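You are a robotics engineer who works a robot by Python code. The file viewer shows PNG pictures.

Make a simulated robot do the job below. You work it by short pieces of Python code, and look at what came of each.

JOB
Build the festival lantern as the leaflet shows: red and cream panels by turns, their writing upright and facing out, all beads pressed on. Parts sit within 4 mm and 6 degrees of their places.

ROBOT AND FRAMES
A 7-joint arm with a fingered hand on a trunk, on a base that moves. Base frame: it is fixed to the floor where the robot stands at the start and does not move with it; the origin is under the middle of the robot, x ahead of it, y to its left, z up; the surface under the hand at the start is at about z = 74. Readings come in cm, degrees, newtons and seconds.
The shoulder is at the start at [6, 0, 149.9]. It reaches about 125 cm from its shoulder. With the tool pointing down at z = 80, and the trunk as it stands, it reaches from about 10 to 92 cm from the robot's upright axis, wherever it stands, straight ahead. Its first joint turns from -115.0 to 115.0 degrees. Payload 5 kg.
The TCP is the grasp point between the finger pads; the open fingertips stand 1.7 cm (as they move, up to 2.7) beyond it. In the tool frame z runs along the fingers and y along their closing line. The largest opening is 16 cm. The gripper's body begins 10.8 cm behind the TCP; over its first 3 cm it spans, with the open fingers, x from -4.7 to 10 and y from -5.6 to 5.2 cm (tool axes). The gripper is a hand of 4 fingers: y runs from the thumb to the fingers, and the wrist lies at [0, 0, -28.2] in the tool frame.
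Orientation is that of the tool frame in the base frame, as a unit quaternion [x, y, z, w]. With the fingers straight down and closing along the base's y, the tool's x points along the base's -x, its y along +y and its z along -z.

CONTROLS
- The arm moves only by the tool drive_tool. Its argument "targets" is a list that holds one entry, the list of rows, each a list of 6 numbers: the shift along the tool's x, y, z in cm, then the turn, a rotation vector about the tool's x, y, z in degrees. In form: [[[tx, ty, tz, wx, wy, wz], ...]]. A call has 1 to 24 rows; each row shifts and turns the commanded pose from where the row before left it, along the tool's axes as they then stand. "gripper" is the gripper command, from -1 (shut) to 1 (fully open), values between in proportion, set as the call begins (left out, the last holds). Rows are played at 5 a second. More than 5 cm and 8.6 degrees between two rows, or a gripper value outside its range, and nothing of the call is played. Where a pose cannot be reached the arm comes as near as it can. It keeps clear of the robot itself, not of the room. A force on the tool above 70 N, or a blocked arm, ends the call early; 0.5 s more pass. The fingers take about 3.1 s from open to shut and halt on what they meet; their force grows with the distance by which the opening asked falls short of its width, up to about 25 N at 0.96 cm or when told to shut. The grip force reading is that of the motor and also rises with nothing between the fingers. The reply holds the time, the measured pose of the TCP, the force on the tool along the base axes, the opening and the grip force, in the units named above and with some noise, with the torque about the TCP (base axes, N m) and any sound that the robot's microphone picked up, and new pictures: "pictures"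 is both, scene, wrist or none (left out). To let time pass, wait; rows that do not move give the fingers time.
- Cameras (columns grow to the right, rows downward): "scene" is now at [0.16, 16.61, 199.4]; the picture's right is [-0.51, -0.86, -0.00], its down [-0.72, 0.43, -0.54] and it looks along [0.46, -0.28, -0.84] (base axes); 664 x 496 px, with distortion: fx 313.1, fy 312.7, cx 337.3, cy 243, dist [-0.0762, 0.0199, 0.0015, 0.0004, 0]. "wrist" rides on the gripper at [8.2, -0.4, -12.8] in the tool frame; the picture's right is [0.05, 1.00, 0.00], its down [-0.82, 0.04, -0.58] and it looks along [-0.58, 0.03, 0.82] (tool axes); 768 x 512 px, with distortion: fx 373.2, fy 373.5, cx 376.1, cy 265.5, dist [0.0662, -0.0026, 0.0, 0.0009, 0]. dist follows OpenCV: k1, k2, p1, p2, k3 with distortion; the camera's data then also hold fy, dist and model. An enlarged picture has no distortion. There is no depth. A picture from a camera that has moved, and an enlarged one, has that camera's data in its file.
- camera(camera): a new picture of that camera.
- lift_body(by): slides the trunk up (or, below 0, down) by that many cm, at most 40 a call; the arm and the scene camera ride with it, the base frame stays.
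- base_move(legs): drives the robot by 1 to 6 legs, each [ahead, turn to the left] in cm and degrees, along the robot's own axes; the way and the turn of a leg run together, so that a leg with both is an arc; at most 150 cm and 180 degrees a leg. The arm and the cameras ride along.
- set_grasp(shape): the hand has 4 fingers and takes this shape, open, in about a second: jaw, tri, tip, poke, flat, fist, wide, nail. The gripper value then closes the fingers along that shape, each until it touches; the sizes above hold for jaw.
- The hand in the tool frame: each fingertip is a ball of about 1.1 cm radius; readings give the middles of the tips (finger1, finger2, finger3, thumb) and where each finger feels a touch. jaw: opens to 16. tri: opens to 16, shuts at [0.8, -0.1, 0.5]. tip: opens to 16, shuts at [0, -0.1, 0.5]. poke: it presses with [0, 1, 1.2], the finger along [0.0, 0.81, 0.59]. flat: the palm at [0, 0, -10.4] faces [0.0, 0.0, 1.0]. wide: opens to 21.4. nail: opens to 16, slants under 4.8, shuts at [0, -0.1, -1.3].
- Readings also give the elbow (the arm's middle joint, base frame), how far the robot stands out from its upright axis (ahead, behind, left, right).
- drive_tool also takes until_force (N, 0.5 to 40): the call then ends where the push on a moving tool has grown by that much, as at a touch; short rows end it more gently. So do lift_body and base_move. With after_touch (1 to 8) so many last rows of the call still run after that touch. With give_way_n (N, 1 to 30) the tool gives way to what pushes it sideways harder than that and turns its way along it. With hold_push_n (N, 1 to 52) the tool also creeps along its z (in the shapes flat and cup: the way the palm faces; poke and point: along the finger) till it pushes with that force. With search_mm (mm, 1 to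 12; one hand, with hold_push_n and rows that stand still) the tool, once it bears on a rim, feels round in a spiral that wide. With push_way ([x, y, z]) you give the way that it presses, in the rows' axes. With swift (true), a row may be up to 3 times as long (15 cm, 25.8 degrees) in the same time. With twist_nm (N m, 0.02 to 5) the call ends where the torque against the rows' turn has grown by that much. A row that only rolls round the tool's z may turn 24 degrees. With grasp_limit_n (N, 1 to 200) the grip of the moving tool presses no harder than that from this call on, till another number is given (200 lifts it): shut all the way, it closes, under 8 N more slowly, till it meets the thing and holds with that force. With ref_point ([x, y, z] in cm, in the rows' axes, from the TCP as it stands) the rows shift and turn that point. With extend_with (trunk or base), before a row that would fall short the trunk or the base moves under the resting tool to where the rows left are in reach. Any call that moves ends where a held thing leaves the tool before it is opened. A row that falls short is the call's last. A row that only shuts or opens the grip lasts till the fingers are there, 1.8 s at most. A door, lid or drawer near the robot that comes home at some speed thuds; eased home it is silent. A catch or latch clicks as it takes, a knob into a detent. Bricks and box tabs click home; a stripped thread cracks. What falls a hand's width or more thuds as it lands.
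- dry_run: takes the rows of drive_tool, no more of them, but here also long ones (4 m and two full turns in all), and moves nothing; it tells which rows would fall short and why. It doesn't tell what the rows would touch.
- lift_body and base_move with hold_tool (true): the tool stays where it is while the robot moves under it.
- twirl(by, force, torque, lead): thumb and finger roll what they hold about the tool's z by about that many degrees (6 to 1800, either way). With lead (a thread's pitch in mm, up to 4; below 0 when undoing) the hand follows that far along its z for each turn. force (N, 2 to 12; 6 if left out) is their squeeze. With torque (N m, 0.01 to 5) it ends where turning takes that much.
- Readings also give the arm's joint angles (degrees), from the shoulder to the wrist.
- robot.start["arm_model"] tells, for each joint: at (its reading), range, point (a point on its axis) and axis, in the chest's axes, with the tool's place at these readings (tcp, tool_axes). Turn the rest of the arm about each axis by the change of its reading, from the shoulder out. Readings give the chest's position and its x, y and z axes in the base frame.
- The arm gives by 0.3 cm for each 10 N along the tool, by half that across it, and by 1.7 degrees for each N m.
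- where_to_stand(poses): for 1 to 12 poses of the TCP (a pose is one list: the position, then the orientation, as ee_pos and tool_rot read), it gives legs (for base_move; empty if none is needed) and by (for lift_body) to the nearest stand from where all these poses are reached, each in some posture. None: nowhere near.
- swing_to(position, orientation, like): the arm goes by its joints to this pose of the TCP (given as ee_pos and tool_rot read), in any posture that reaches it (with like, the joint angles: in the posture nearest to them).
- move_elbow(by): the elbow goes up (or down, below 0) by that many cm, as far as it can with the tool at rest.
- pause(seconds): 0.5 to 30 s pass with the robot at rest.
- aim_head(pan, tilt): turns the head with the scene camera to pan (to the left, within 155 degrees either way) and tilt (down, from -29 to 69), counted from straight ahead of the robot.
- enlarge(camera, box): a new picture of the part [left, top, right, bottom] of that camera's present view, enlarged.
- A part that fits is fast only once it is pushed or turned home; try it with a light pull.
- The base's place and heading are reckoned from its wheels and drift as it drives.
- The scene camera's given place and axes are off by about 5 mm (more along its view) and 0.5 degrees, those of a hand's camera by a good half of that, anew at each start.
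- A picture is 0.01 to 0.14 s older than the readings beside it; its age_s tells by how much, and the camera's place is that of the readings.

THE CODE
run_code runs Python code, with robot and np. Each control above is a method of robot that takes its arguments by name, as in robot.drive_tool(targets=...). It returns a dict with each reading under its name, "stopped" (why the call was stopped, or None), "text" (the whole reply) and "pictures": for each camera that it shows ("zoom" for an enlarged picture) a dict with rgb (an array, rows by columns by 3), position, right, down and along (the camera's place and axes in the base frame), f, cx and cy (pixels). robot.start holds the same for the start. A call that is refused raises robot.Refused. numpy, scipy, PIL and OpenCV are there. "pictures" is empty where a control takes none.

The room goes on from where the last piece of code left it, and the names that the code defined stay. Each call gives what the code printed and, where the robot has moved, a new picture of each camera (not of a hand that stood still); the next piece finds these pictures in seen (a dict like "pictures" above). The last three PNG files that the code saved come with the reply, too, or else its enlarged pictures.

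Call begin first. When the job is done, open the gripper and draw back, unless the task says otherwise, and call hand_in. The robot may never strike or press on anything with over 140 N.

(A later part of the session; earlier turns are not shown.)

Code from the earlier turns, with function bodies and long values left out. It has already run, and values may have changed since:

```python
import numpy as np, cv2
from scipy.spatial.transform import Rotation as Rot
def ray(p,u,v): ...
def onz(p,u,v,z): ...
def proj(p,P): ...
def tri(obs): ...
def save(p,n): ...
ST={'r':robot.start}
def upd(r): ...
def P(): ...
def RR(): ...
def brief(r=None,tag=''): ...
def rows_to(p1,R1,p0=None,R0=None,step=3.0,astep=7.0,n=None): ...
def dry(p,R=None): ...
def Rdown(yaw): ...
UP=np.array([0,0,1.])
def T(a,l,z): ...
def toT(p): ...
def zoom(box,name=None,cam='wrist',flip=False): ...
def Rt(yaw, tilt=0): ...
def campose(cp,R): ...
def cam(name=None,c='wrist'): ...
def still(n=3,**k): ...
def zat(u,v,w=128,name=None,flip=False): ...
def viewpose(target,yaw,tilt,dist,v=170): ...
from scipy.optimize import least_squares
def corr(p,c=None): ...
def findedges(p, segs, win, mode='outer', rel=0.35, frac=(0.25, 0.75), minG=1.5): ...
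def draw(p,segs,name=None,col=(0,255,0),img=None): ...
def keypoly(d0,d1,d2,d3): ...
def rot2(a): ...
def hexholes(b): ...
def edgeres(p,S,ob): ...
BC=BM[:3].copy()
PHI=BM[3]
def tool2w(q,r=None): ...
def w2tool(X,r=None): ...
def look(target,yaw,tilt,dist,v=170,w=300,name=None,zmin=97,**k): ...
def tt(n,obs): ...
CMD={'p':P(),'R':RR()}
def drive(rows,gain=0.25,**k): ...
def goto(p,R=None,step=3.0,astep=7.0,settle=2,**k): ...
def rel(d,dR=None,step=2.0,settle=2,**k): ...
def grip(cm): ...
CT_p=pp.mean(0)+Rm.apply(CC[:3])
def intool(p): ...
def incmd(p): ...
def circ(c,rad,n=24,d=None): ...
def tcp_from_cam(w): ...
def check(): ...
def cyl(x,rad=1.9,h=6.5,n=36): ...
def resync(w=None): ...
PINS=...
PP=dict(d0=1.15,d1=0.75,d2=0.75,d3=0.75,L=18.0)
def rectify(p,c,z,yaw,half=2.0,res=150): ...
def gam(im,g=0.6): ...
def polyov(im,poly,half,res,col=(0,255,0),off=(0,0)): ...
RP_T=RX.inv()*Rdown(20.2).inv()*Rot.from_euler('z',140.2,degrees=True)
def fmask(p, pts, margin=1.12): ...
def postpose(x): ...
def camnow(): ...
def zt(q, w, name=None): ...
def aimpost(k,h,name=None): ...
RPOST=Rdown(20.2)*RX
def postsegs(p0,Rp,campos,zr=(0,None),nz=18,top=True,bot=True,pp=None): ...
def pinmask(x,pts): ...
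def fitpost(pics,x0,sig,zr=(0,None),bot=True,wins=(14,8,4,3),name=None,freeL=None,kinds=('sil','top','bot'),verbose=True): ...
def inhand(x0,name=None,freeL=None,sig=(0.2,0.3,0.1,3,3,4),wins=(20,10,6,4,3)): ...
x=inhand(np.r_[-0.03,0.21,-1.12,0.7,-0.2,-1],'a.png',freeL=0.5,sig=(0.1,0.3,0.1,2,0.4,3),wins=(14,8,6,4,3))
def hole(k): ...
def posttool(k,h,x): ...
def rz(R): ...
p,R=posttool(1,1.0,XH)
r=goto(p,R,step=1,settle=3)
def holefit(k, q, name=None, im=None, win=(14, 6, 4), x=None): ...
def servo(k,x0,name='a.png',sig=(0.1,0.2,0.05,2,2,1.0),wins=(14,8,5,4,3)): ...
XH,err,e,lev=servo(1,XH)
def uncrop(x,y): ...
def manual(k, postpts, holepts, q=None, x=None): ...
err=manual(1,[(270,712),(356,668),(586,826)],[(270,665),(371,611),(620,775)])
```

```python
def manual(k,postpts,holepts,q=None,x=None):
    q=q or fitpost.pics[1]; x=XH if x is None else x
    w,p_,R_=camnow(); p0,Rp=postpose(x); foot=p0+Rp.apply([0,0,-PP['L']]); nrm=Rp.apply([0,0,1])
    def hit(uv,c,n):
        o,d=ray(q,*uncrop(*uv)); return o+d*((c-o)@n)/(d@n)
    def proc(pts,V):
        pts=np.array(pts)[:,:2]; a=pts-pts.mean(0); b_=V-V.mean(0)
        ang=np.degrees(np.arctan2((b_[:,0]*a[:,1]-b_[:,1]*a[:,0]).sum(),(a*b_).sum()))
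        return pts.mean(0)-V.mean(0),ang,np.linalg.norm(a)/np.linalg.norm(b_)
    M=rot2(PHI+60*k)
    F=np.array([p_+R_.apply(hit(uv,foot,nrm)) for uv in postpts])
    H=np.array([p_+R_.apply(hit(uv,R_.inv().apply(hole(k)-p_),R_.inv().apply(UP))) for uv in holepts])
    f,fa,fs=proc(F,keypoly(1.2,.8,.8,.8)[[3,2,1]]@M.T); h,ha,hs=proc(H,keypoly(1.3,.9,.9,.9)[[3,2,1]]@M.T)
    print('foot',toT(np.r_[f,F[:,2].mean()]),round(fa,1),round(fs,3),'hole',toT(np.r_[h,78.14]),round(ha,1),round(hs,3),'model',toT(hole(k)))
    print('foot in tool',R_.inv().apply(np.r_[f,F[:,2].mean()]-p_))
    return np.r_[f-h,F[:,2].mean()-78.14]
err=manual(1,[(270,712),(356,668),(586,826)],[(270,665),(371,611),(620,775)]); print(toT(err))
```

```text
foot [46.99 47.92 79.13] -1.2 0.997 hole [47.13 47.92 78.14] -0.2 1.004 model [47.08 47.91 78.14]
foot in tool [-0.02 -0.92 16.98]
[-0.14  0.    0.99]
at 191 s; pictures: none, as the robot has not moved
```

```python
XH=np.r_[-0.05,0.21,-1.13,0.76,0.1,1.5,18.15]
p0,Rp=postpose(XH); print(p0+Rp.apply([0,0,-PP['L']]))
def footzoom(x):
    p0,Rp=postpose(x); return zt(p0+Rp.apply([0,0,-PP['L']])+[0,0,-4],128)
crop=lambda im:cv2.resize(im[0:200,234:534],(768,512),interpolation=cv2.INTER_CUBIC)
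def servo(k,x,name='a.png'):
    q2=footzoom(x); fitpost.pics=[None,q2]
    p0,Rp=postpose(x); S,K=postsegs(p0,Rp,CT_p); im2=draw(q2,S[[kk[0]=='bot' for kk in K]],img=gam(q2['rgb'],0.6))
    H,p_,R_,im2=holefit(k,q2,im=im2,x=x,win=(12,6,4))
    foot=p_+R_.apply(p0+Rp.apply([0,0,-PP['L']]))
    e=(R_*Rp*Rot.from_euler('z',PHI+60*k,degrees=True).inv()).as_rotvec()
    print('foot-hole (table)',toT(foot-H),'post rot err',np.degrees(e))
    save(np.concatenate([crop(gam(q2['rgb'],0.55)),crop(im2)],1),name)
    return foot-H,e,foot-p_
def uncrop(x,y): return 234+(x+0.5)*300/768-0.5,(y+0.5)*200/512-0.5
r=rel([-err[0],-err[1],-0.65],dR=Rot.from_euler('z',0.7,degrees=True),step=0.3,settle=3,until_force=3); check()
err,e,lev=servo(1,XH)
```

```text
[ 0.01 -0.92 16.98]
cmd [47.08 47.86 95.5 ] read [47.01 47.92 95.4 ] cam [47.03 47.83 95.51] rot err cam [-0.12  0.06 -0.49] F [0.1, 0.7, -1.0] gap 1.11 20.2
hole shift [ 0.1  -0.11  0.  ] n 8 med 0.38
foot-hole (table) [0.03 0.07 0.35] post rot err [-0.06 -0.11 -0.36]
at 193 s; pictures: scene, wrist, a.png
```

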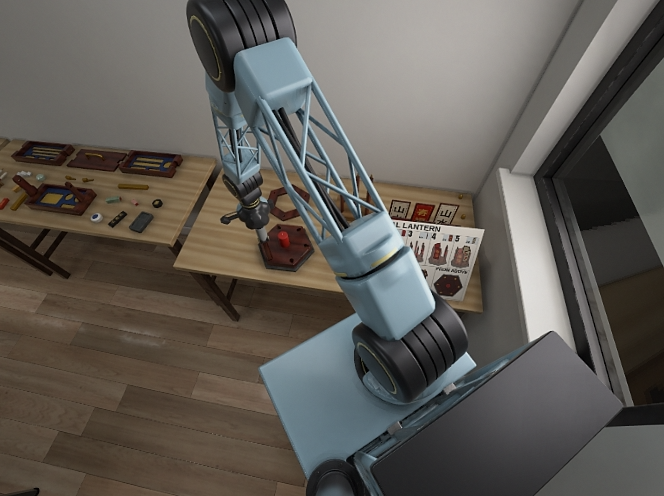

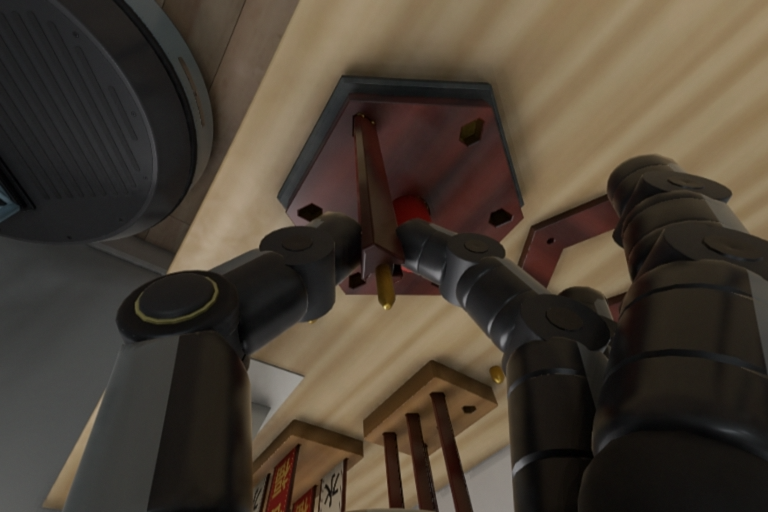

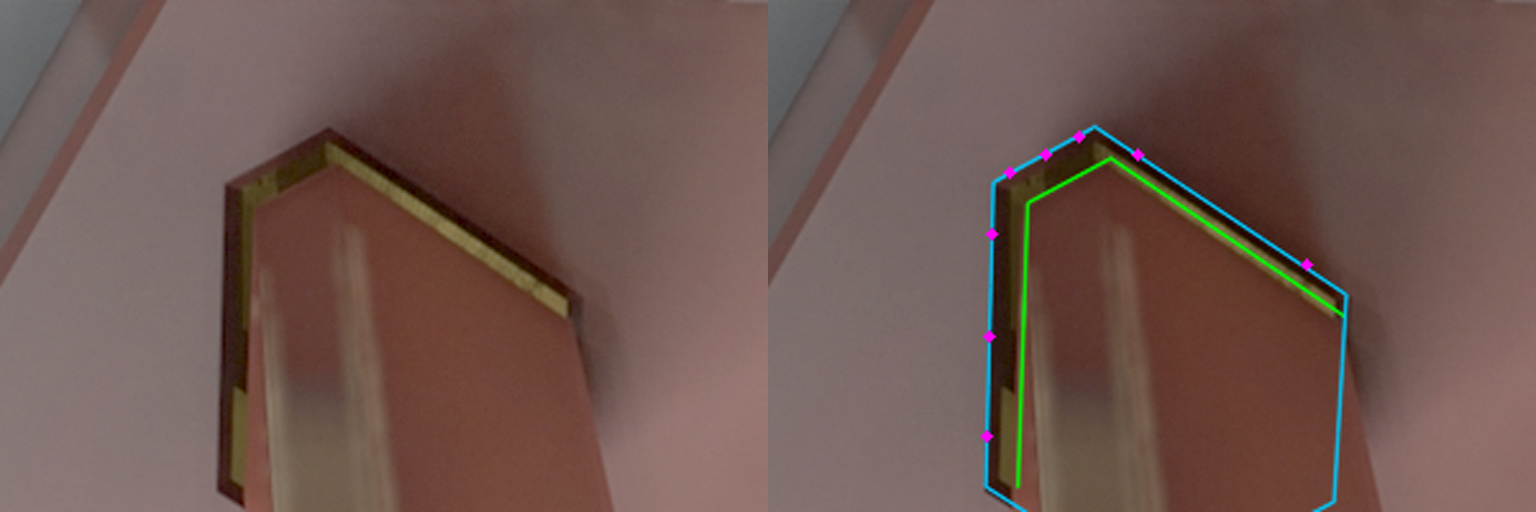

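```python
def z_foot(x):
    w,p_,R_=camnow(); p0,Rp=postpose(x); return (p_+R_.apply(p0+Rp.apply([0,0,-PP['L']])))[2]
r=rel([-0.4*err[0],-0.4*err[1],0],settle=2)
r=rel([0,0,-2.8],step=0.125,settle=0,until_force=4); r=still(3); check(); print(r['mean force'],'foot z',z_foot(XH))
q=footzoom(XH); save(gam(q['rgb']),'a.png')
```

```text
STOPPED/RESYNC: stopped in row 20: the force on the tool changed by as much as was asked; the commanded pose now lies on the row's line, as far along as the tool got [-0.11  0.06  0.73 -0.09 -0.1  -0.45] []
cmd [46.93 47.87 93.39] read [46.96 47.89 93.44] cam [46.9  47.84 93.35] rot err cam [ 0.    0.01 -0.  ] F [-0.2, -0.2, 0.9] gap 1.12 20.3
[0.1, 0.21, 1.73] foot z 76.33663693446665
at 199 s; pictures: scene, wrist, a.png
```

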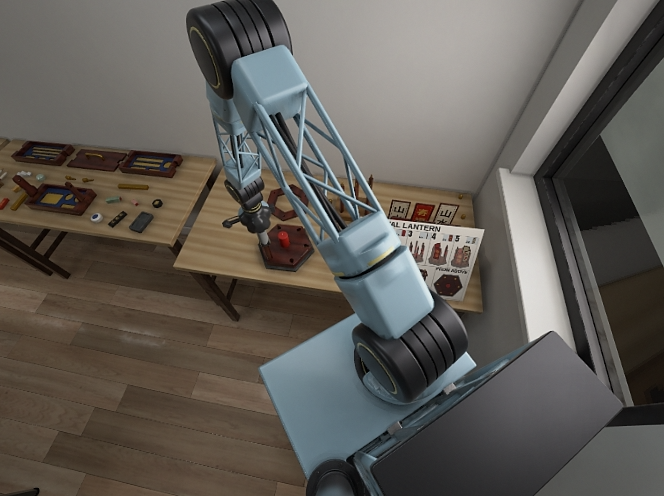

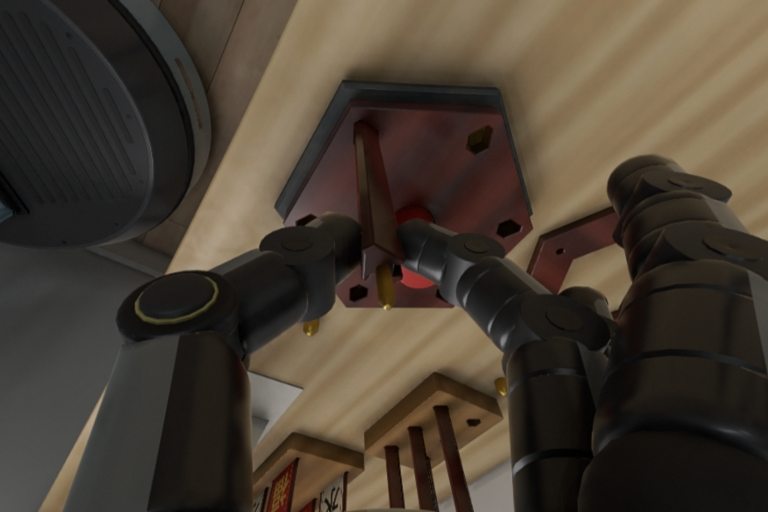

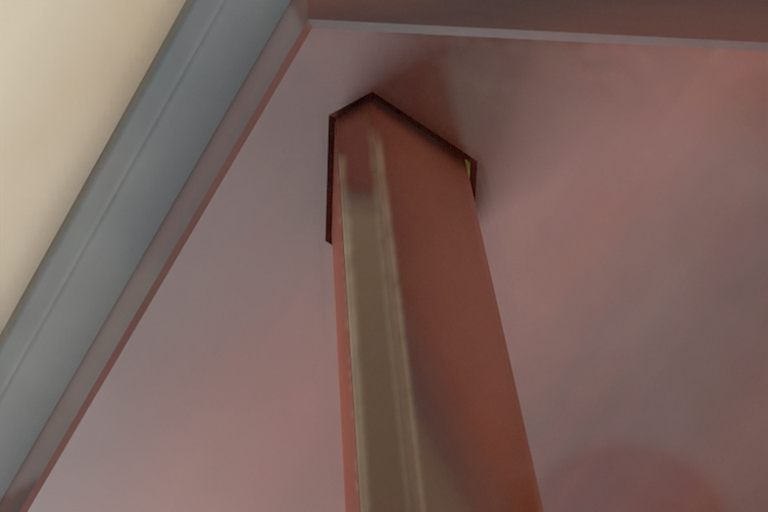

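```python
r=rel([0,0,-0.8],step=0.06,settle=0,until_force=10); print(r['wrist_force']); r=still(3); check(); print(r['mean force'],'foot z',z_foot(XH))
p0,Rp=postpose(XH); q1=zt(p0+Rp.apply([0,0,-1]),160)
x=fitpost([q1],XH,(0.1,0.2,0.1,0.3,0.3,1),wins=(10,6,4),name='a.png')
w,p_,R_=camnow(); print('top',toT(p_+R_.apply(x[:3])),toT(hole(1)))
```

```text
STOPPED/RESYNC: stopped in row 11: the force on the tool changed by as much as was asked; the commanded pose now lies on the row's line, as far along as the tool got [ 0.17  0.07  0.64 -0.04 -0.2  -0.01] []
[0.7, 0.9, -0.9]
cmd [46.99 47.88 93.23] read [47.03 47.85 93.17] cam [46.81 47.9  93.27] rot err cam [ 0.   -0.02 -0.02] F [0.3, 0.1, 0.8] gap 1.08 20.4
[-0.36, 0.26, -0.17] foot z 76.2594906757078
fit [-0.13  0.09 -1.14  0.3   0.21  3.01 18.15] med 1.26 n 8
top [46.89 47.8  94.41] [47.08 47.91 78.14]
at 202 s; pictures: scene, wrist, a.png
```

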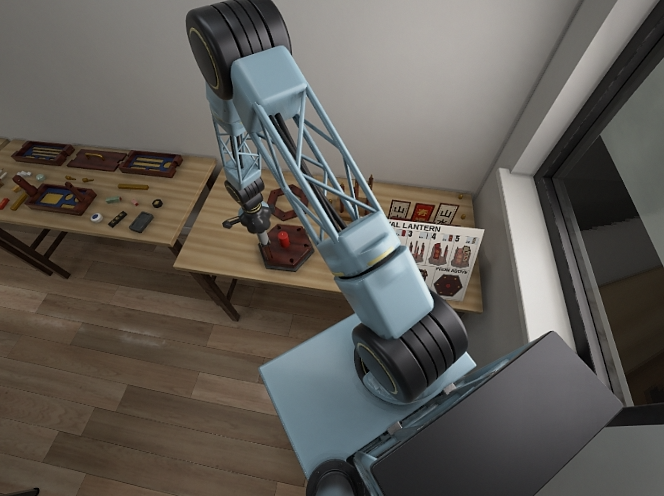

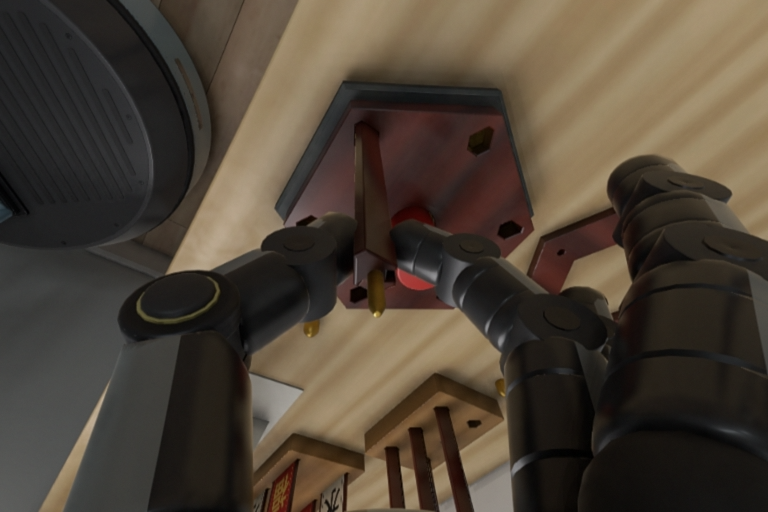

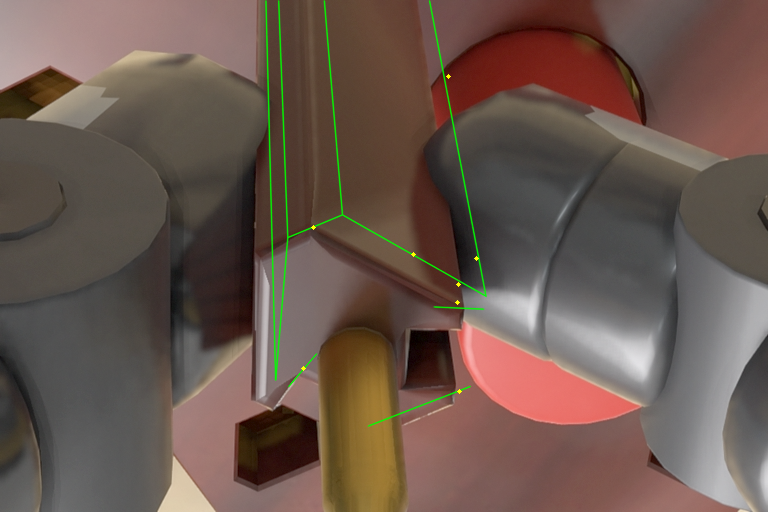

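```python
r=still(1,gripper=grip(3.2)); still(3); print(ST['r']['fingertips'])
r=rel([0,0,6.5],step=1,until_force=3,settle=3); check()
def fitstand(k,name=None,ztop=94.4):
    w,p_,R_=camnow()
    x0=np.r_[R_.inv().apply(np.r_[hole(k)[:2],ztop]-p_),np.degrees((R_.inv()*Rot.from_euler('z',PHI+60*k,degrees=True)*RP_T.inv()).as_rotvec())]
    q=zt(x0[:3]+[0,0,3.0],230)
    x=fitpost([q],x0,[0.4,0.4,0.1,1,1,2],zr=(0,16),bot=False,name=name,wins=(22,12,6,4))
    top=p_+R_.apply(x[:3]); print('top-hole',toT(top-hole(k)))
    return q
q=fitstand(1,'a.png')
```

```text
[[2.99, 12.46, -1.39], [0.05, 2.53, 0.63], [-3.0, 12.34, -1.54], [0.03, -2.9, 0.36]]
cmd [46.99 47.88 99.73] read [47.18 47.98 99.85] cam [46.97 47.82 99.87] rot err cam [ 0.03 -0.   -0.08] F [-1.2, -0.1, -0.3] gap 3.35 0.1
fit [-0.29 -0.18  5.56  1.21  0.43  3.08 18.15] med 0.79 n 46
top-hole [ 0.19 -0.25 16.18]
at 208 s; pictures: scene, wrist, a.png
```

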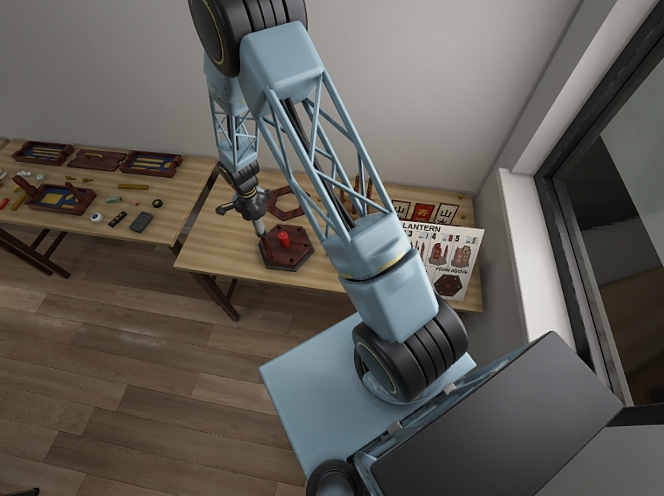

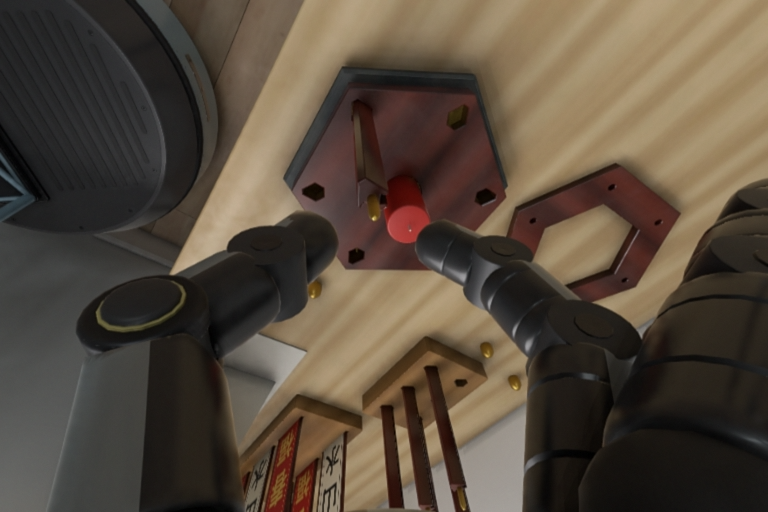

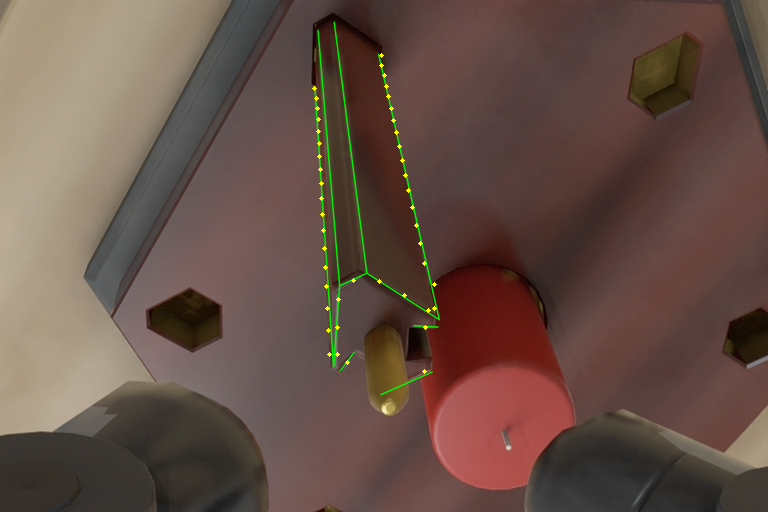

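```python
def tipfind(p,X,rad=14):
    # brass pin tip: refine by fitting the pin's outline
    return None
def pinsegs(tipxyz,campos,axis=np.array([0,0,1.])):
    return None
PT=hole(1)+[0,0,18.3]
obs=[]; ims=[]
for yaw in [-7,-97,83]:
    p,R=viewpose(PT,yaw,0,21,200); print(toT(p))
    goto([*CMD['p'][:2],max(CMD['p'][2],101)],settle=0); goto(p,R,settle=3)
    w=corr(cam()); uv=proj(w,PT); z=corr(zat(uv[0],uv[1],128)); obs.append(z)
    im=gam(z['rgb'],0.8); u=proj(z,PT); cv2.drawMarker(im,(int(u[0]),int(u[1])),(0,255,0),cv2.MARKER_CROSS,8); ims.append(im[:,184:584])
save(np.concatenate(ims,1),'a.png')
```

```text
[ 47.01  48.79 102.62]
[ 47.96  47.98 102.62]
[ 46.2   47.83 102.62]
at 220 s; pictures: scene, wrist, a.png
```

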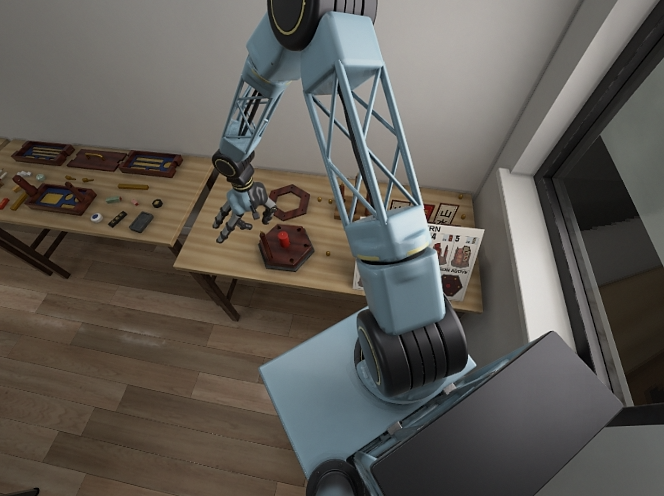

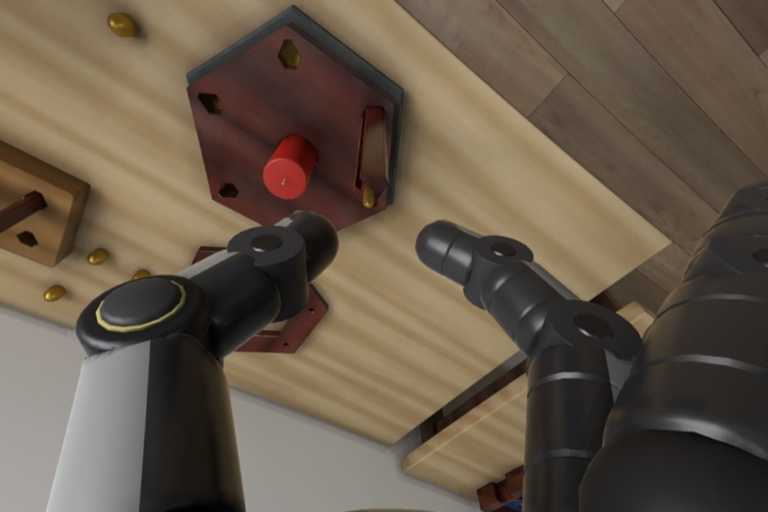

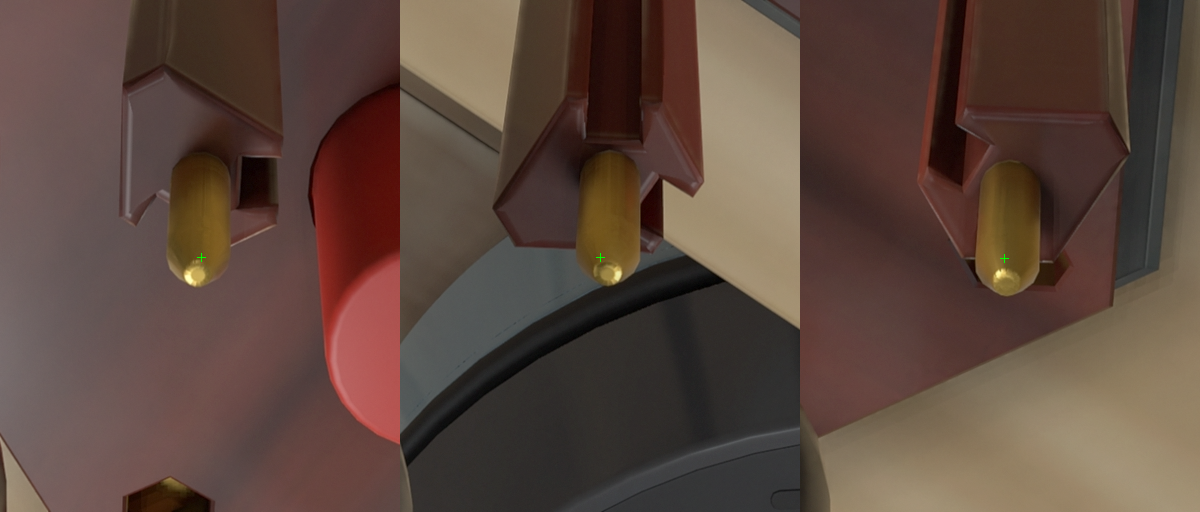

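```python
X,e=tri([(obs[0],195+184,274),(obs[1],608-400+184,273),(obs[2],1006-800+184,281)]); print('tip-hole',toT(X-hole(1)),X[2],e)
X,e=tri([(obs[0],164+184,66),(obs[1],494-400+184,207),(obs[2],1129-800+184,151)]); print('corner z',X[2],e)
def pickpost(k):
    goto([*CMD['p'][:2],103],settle=0)
    goto(PINS[k]+[0,0,10],RPOST,settle=0)
    goto(PINS[k]+[0,0,4.5],RPOST,settle=3)
    d,x=aimpost(k,2.8); print(toT(d))
    assert np.abs(d[:2]).max()<0.7
    r=rel(d,step=1,until_force=3,settle=3); assert not r['stopped']
    d,x=aimpost(k,0); print(toT(d))
    assert np.abs(d[:2]).max()<0.4
    r=rel(d,step=0.6,until_force=3,settle=3); assert not r['stopped']
    for i in range(3):
        d,x=aimpost(k,0,'a.png'); print(toT(d))
        if np.abs(d).max()<0.09: break
        assert np.abs(d).max()<0.4
        rel(0.7*d,settle=3)
    return x
x=pickpost('FL')
```

```text
tip-hole [ 0.01 -0.01 18.66] 96.80464908069226 [0.06, 0.06, 0.06]
corner z 94.67290959286775 [0.05, 0.06, 0.05]
fit [-0.05 -0.08  4.32  0.11  0.09  0.64 18.15] med 0.52 n 46
post top world [75.87 23.5  92.77] tcp [75.77 23.41 97.09]
[ 0.09  0.06 -2.62]
fit [ 0.02 -0.2   1.79  0.04 -0.15 -0.69 18.15] med 0.41 n 45
post top world [75.6  23.53 92.9 ] tcp [75.68 23.62 94.7 ]
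[-0.09 -0.1  -2.9 ]
fit [ 0.02  0.19 -1.25 -0.02  0.06 -4.33 18.15] med 0.36 n 39
post top world [75.59 23.6  93.  ] tcp [75.54 23.48 91.75]
[0.04 0.1  0.15]
fit [-0.02  0.08 -1.18  0.01 -0.19 -2.21 18.15] med 0.17 n 39
post top world [75.58 23.61 93.02] tcp [75.55 23.6  91.84]
[ 0.02 -0.01  0.08]
at 229 s; pictures: scene, wrist, a.png
```

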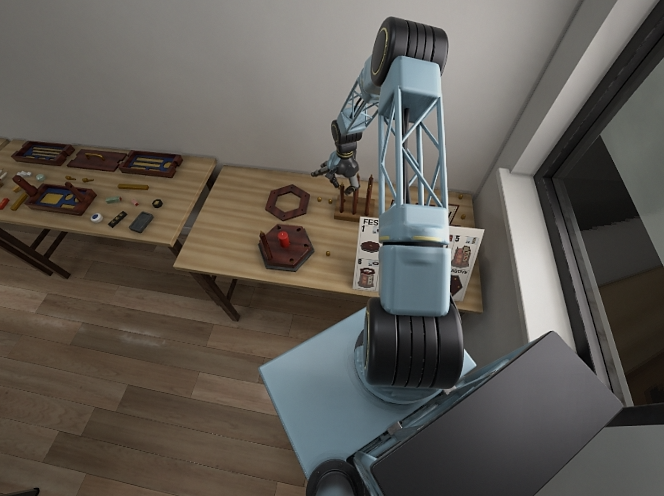

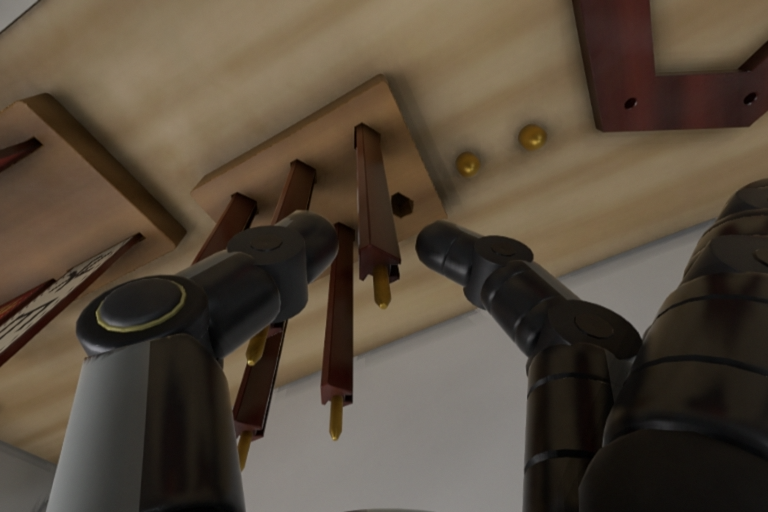

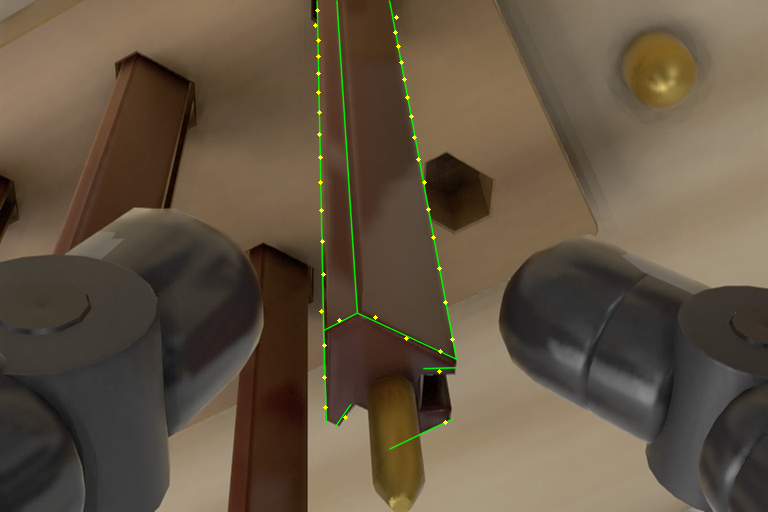

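```python
PP['L']=18.3
def aimpost(k,h,name=None):
    w,p_,R_=camnow()
    x0=np.r_[R_.inv().apply(PINS[k]-p_),np.degrees((R_.inv()*Rot.from_euler('z',140.2,degrees=True)*RP_T.inv()).as_rotvec())]
    q=zt(x0[:3]+[0,0,3.5],250)
    x=fitpost([q],x0,[0.3,0.3,0.01,1,0.3,0.7],zr=(0,16),bot=False,name=name,verbose=False)
    top=p_+R_.apply(x[:3]); print('x',x[:6],'top',toT(top),end=' ')
    want=np.array([0,0.05,0.5])+RP_T.apply([0,0,1.6])
    d=R_.apply(x[:3]-want)+[0,0,h]
    return d,x
def centre(k):
    for i in range(3):
        d,x=aimpost(k,0,'a.png'); print(toT(d))
        if np.abs(d[:2]).max()<0.08 and abs(d[2])<0.15: break
        assert np.abs(d).max()<0.4
        rel(0.7*d,settle=3)
    return x
def griplift(x):
    r=still(1,gripper=-1,grasp_limit_n=20); r=still(4); print(r['fingertips'],r.get('touch'),r['mean force'],r['finger_gap'])
    assert 0.8<r['finger_gap']<1.5
    r=rel([0,0,3.0],step=0.3,until_force=5,settle=1); assert not r['stopped']
    r=goto([*CMD['p'][:2],115.5],step=2.5,settle=3)
    x=inhand(np.r_[-0.03,0.21,x[2],0.7,0,1],'b.png',sig=(0.1,0.3,0.01,2,2,0.7),wins=(22,12,6,4,3))
    return x
x=centre('FL'); XH=griplift(x)
```

```text
x [-0.17  0.08 -0.96 -0.01 -0.08 -0.06] top [75.71 23.54 92.81] [ 0.12 -0.12 -0.14]
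x [-0.04  0.1  -1.02 -0.03 -0.03  0.42] top [75.76 23.58 92.81] [ 0.02 -0.04 -0.08]
[[2.99, 9.64, 0.45], [0.0, 1.5, 0.47], [-2.95, 9.64, 0.45], [-0.01, -1.79, 0.4]] [None, [0.0, 0.77, 0.45], None, [0.05, -0.82, 0.49]] [-0.08, -0.11, -0.04] 1.43
fit [-0.18  0.1  -1.02  0.26  0.03  1.18 18.3 ] med 0.49 n 42
foot in tool [-0.15 -0.87 17.25]
at 237 s; pictures: scene, wrist, a.png, b.png
```

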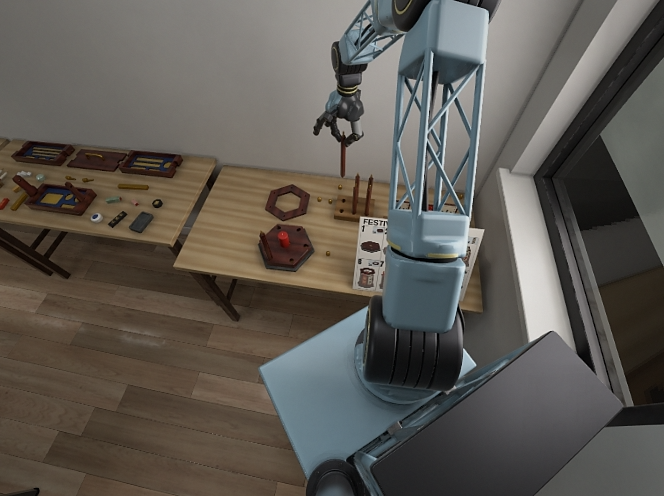

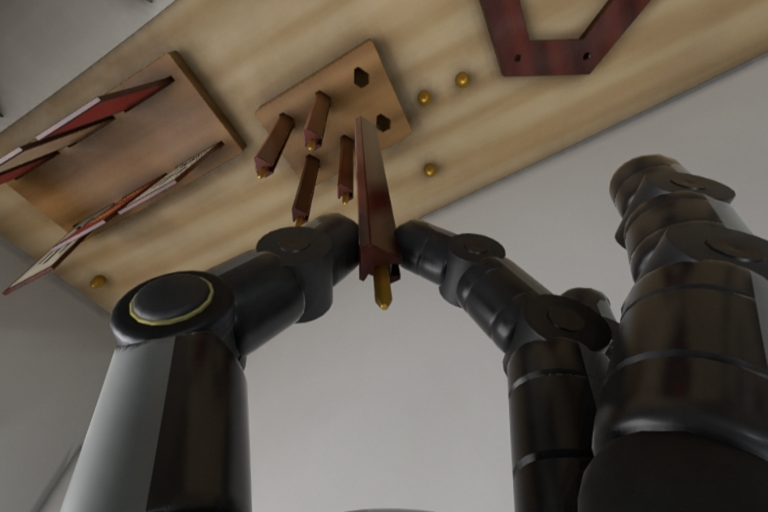

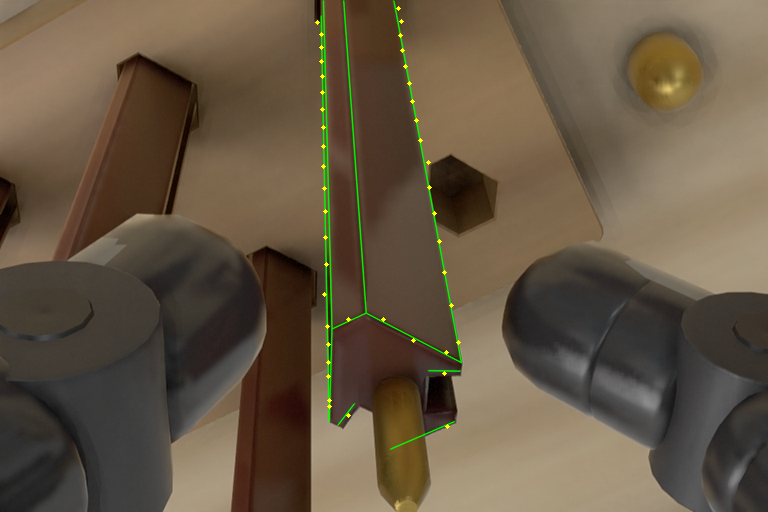

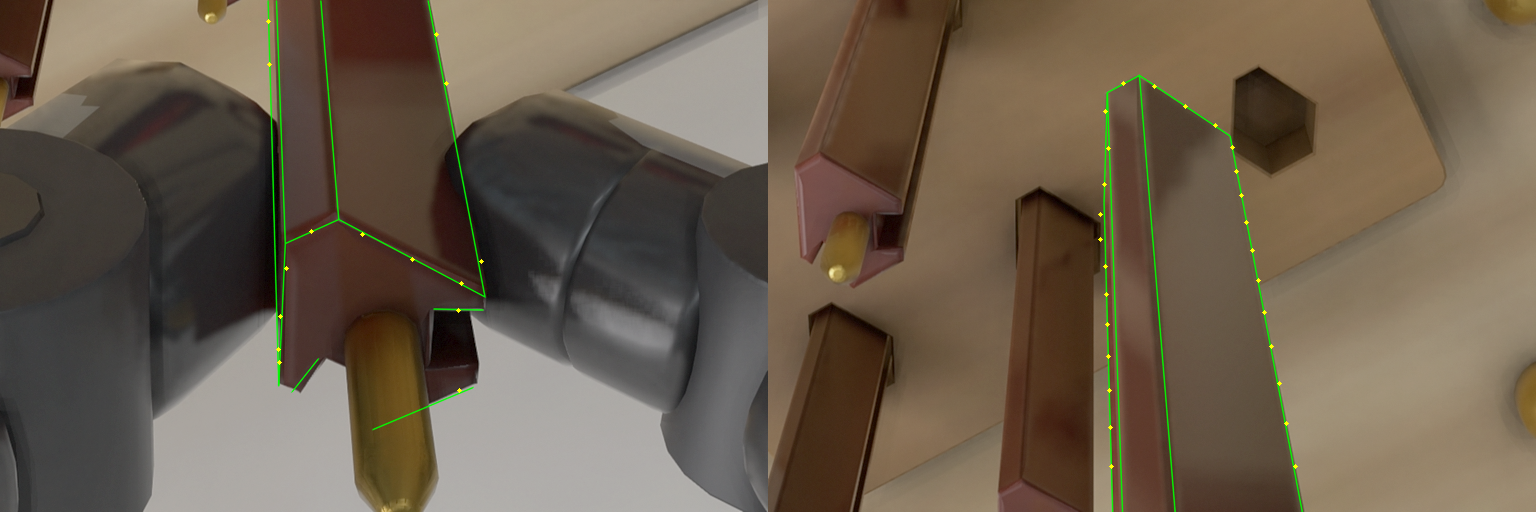

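```python
def turn_to(p,R,yaw_from,yaw_to,z):
    # move at height z, turning by way of the unwrapped heading
    n=int(np.ceil(abs(yaw_to-yaw_from)/100))
    p0=CMD['p'].copy()
    for i in range(1,n+1):
        f=i/n; Ri=Rot.from_euler('z',(yaw_from-yaw_to)*(1-f),degrees=True)*R
        r=goto([*(p0[:2]+(np.array(p[:2])-p0[:2])*f),z],Ri,step=2.5,astep=6,settle=0 if i<n else 1); assert not r['stopped'] and 'out of reach' not in r['text']
YAWP={0:-67.9,1:-7.9,2:52.1,3:112.1,4:172.1,5:-127.9}
def approach(k,x):
    p,R=posttool(k,1.0,x); turn_to(p,R,20.2,YAWP[k],115.5)
    r=goto(p+[0,0,17],R,step=2.5,settle=0)
    r=goto(p+[0,0,3],R,step=1.0,until_force=4,settle=0); assert not r['stopped']
    r=goto(p,R,step=0.7,settle=3,until_force=3); assert not r['stopped']; print(r['joint angles'])
    err,e,lev=servo(k,x,'a.png')
    assert np.abs(err[:2]).max()<0.45
    r=rel([-err[0],-err[1],0.45-err[2]],step=0.3,settle=3,until_force=3)
    return servo(k,x,'b.png')
err,e,lev=approach(0,XH)
```

```text
[-9.7, 53.0, -4.0, 97.2, 0.8, 29.2, 73.2]
hole shift [-0.08 -0.14  0.  ] n 9 med 1.47
foot-hole (table) [-0.15 -0.03  0.96] post rot err [0.12 0.17 0.14]
hole shift [-0.06 -0.09  0.  ] n 7 med 0.17
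foot-hole (table) [ 0.08 -0.06  0.34] post rot err [0.09 0.1  0.06]
at 251 s; pictures: scene, wrist, a.png, b.png
```

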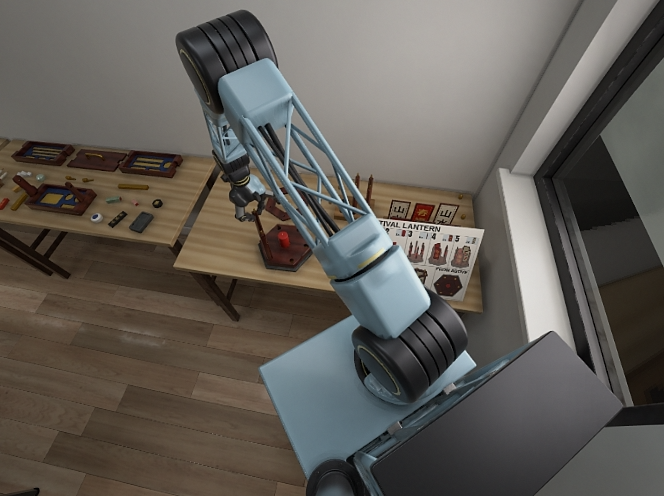

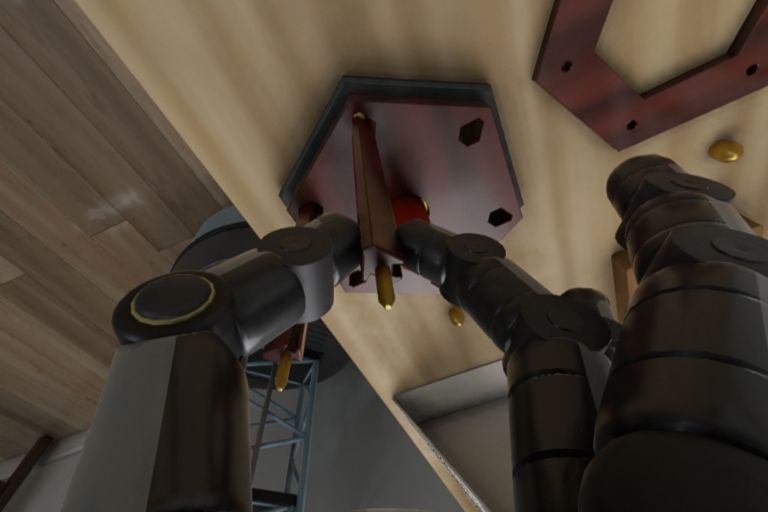

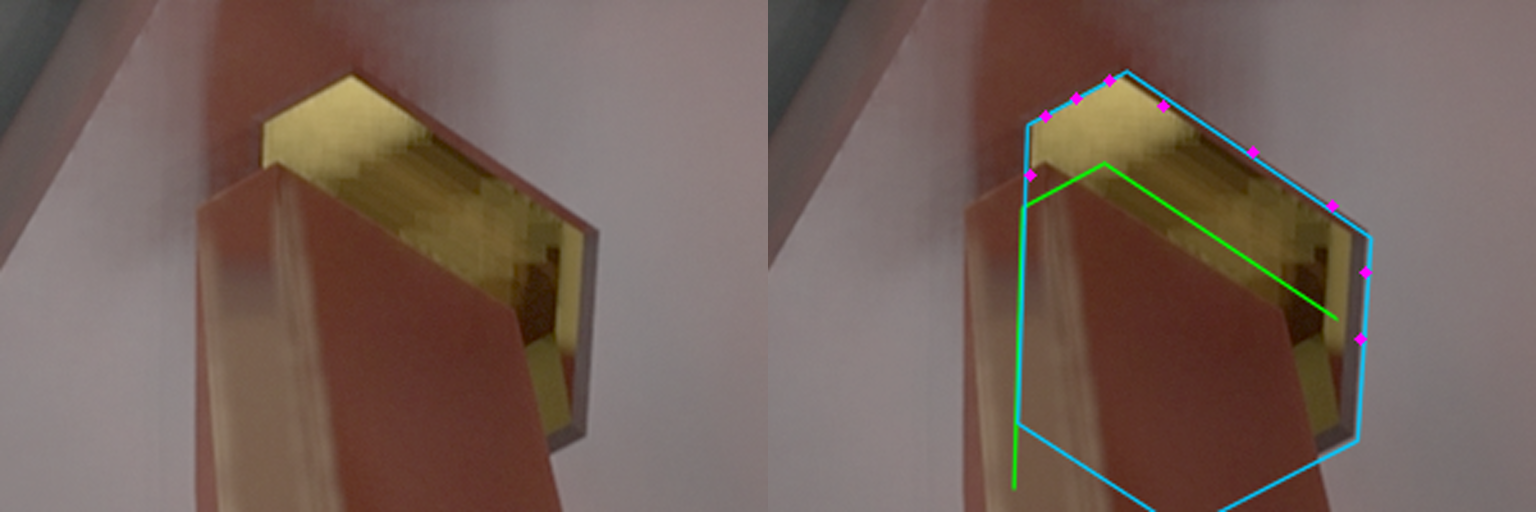

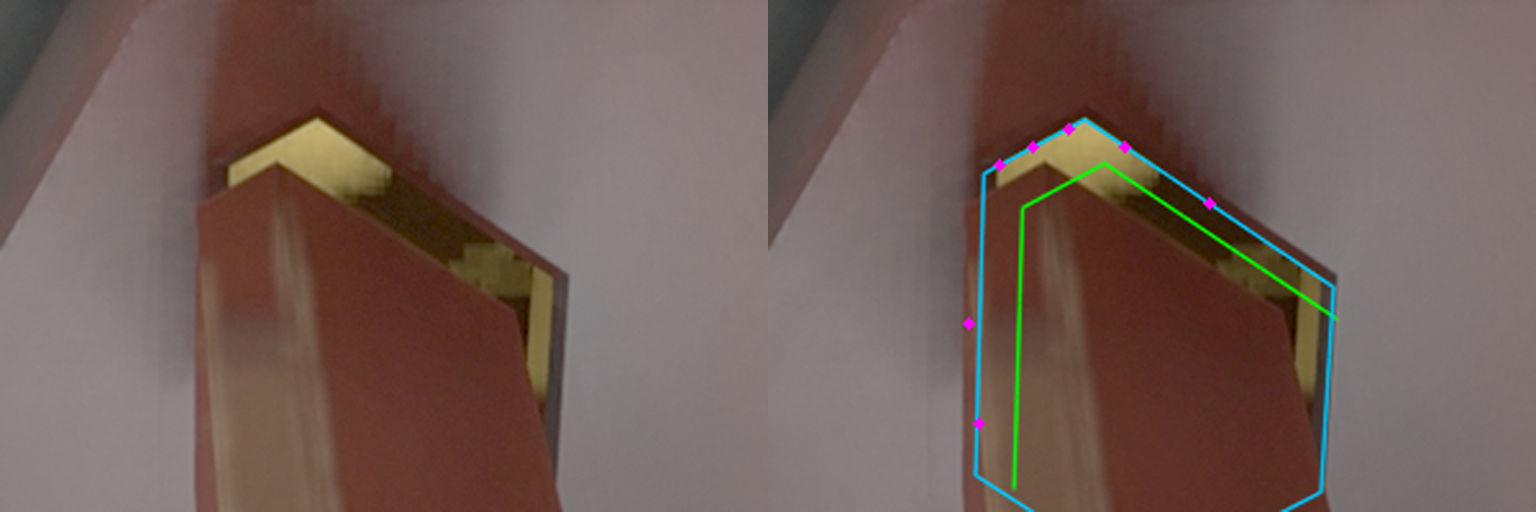

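```python
def rawfoot(name='a.png'):
    q2=footzoom(XH); fitpost.pics=[None,q2]; save(crop(gam(q2['rgb'],0.55)),name)
err=manual(0,[(197,210),(277,162),(513,311)],[(217,163),(317,106),(569,276)]); print(toT(err))
r=rel([-err[0],-err[1],0],settle=3); rawfoot()
```

```text
foot [54.16 52.24 78.48] 1.7 0.994 hole [54.36 52.21 78.14] 0.1 1.002 model [54.39 52.26 78.14]
foot in tool [-0.15 -1.16 17.24]
[-0.2   0.04  0.34]
at 252 s; pictures: scene, wrist, a.png
```

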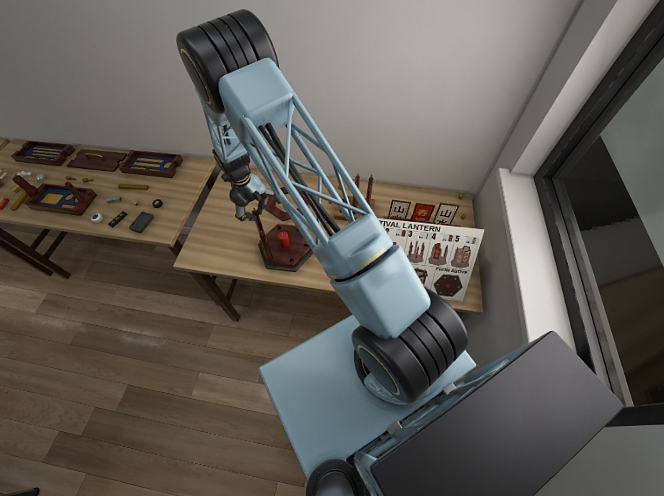

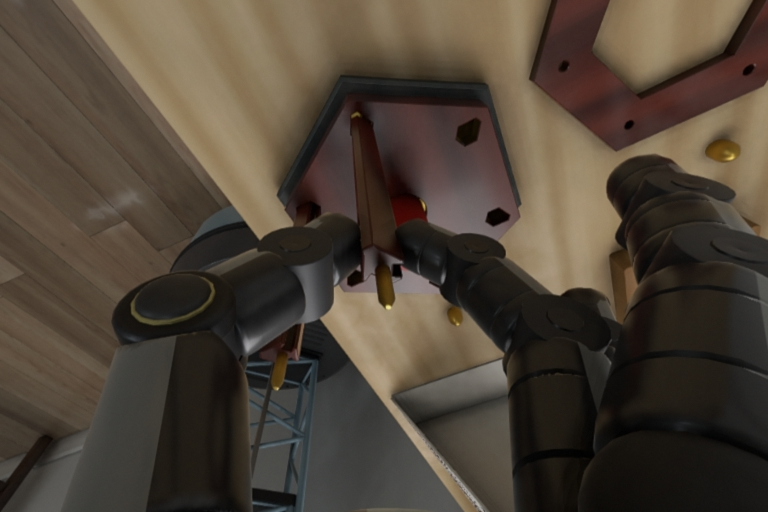

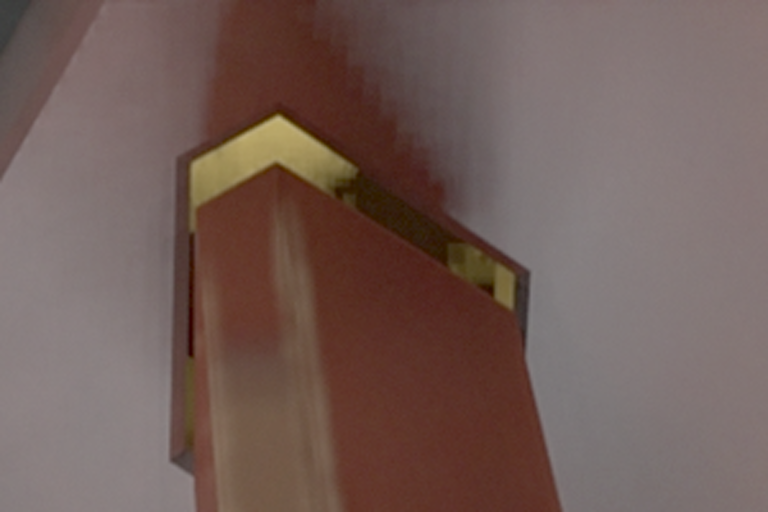

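```python
err=manual(0,[(197,210),(277,162),(513,311)],[(177,159),(278,102),(530,272)]); print(toT(err))
def insert(err,g=0.8):
    r=rel([-g*err[0],-g*err[1],0],settle=2)
    r=rel([0,0,-2.8],step=0.125,settle=0,until_force=4); r=still(3); check(); zf=z_foot(XH); print(r['mean force'],'foot z',zf)
    rawfoot('b.png')
    return zf
def release():
    r=still(1,gripper=grip(3.2)); still(3)
    r=rel([0,0,6.5],step=1,until_force=3,settle=1); assert not r['stopped']
zf=insert(err)
if zf<76.55: release()
```

```text
foot [54.23 52.18 78.55] 1.6 0.994 hole [54.25 52.23 78.14] 0.1 1.004 model [54.39 52.26 78.14]
foot in tool [-0.15 -1.16 17.23]
[-0.03 -0.05  0.41]
STOPPED/RESYNC: stopped in row 8: the force on the tool changed by as much as was asked; the commanded pose now lies on the row's line, as far along as the tool got [-0.01 -0.07  2.26  0.1   0.07  0.03] []
cmd [54.72 52.34 95.31] read [54.8  52.38 95.36] cam [54.63 52.29 95.27] rot err cam [-0.    0.01  0.  ] F [0.1, 0.0, 1.1] gap 1.32 20.2
[-0.08, -0.21, 1.52] foot z 77.99836209264694
at 255 s; pictures: scene, wrist, b.png
```

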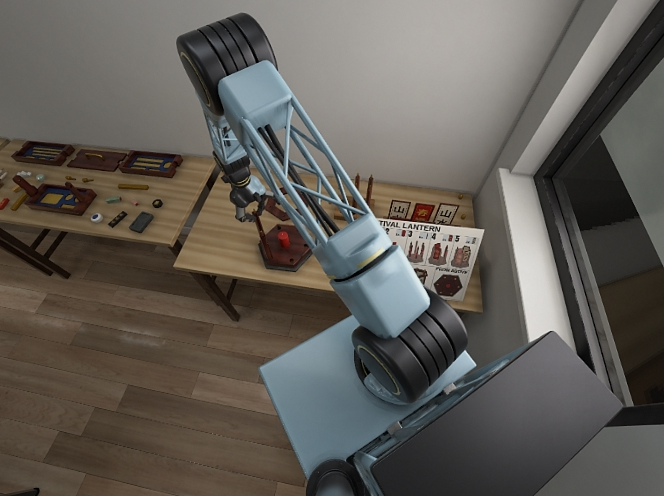

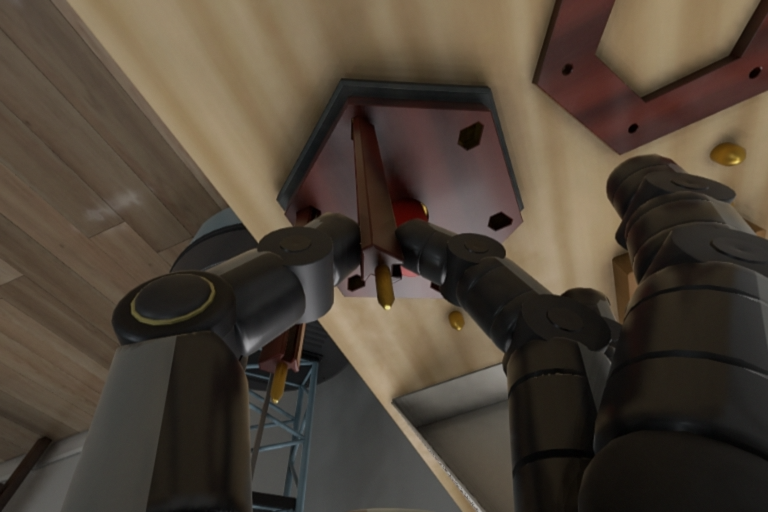

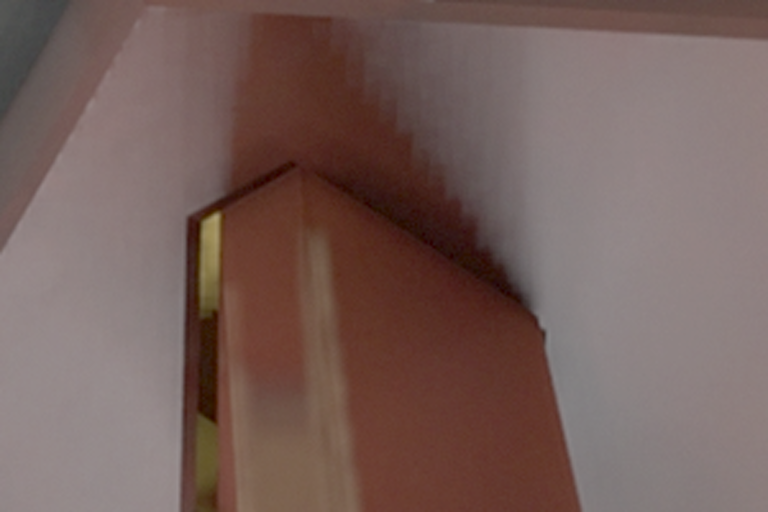

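```python
err=manual(0,[(221,213),(302,166),(540,314)],[(188,217),(295,160),(546,330)]); print(toT(err))
r=rel([-err[0],-err[1],0.35],settle=1); r=rel([0,0,-0.1],settle=3); check(); rawfoot()
```

```text
foot [54.38 52.16 78.  ] 1.9 1.002 hole [54.3  52.14 78.14] 0.0 1.002 model [54.39 52.26 78.14]
foot in tool [-0.16 -1.03 17.24]
[ 0.08  0.03 -0.14]
cmd [54.63 52.31 95.56] read [54.91 52.34 95.43] cam [54.69 52.33 95.32] rot err cam [ 0.03 -0.02  0.02] F [-0.1, -0.1, 0.5] gap 1.32 19.9
at 256 s; pictures: scene, wrist, a.png
```

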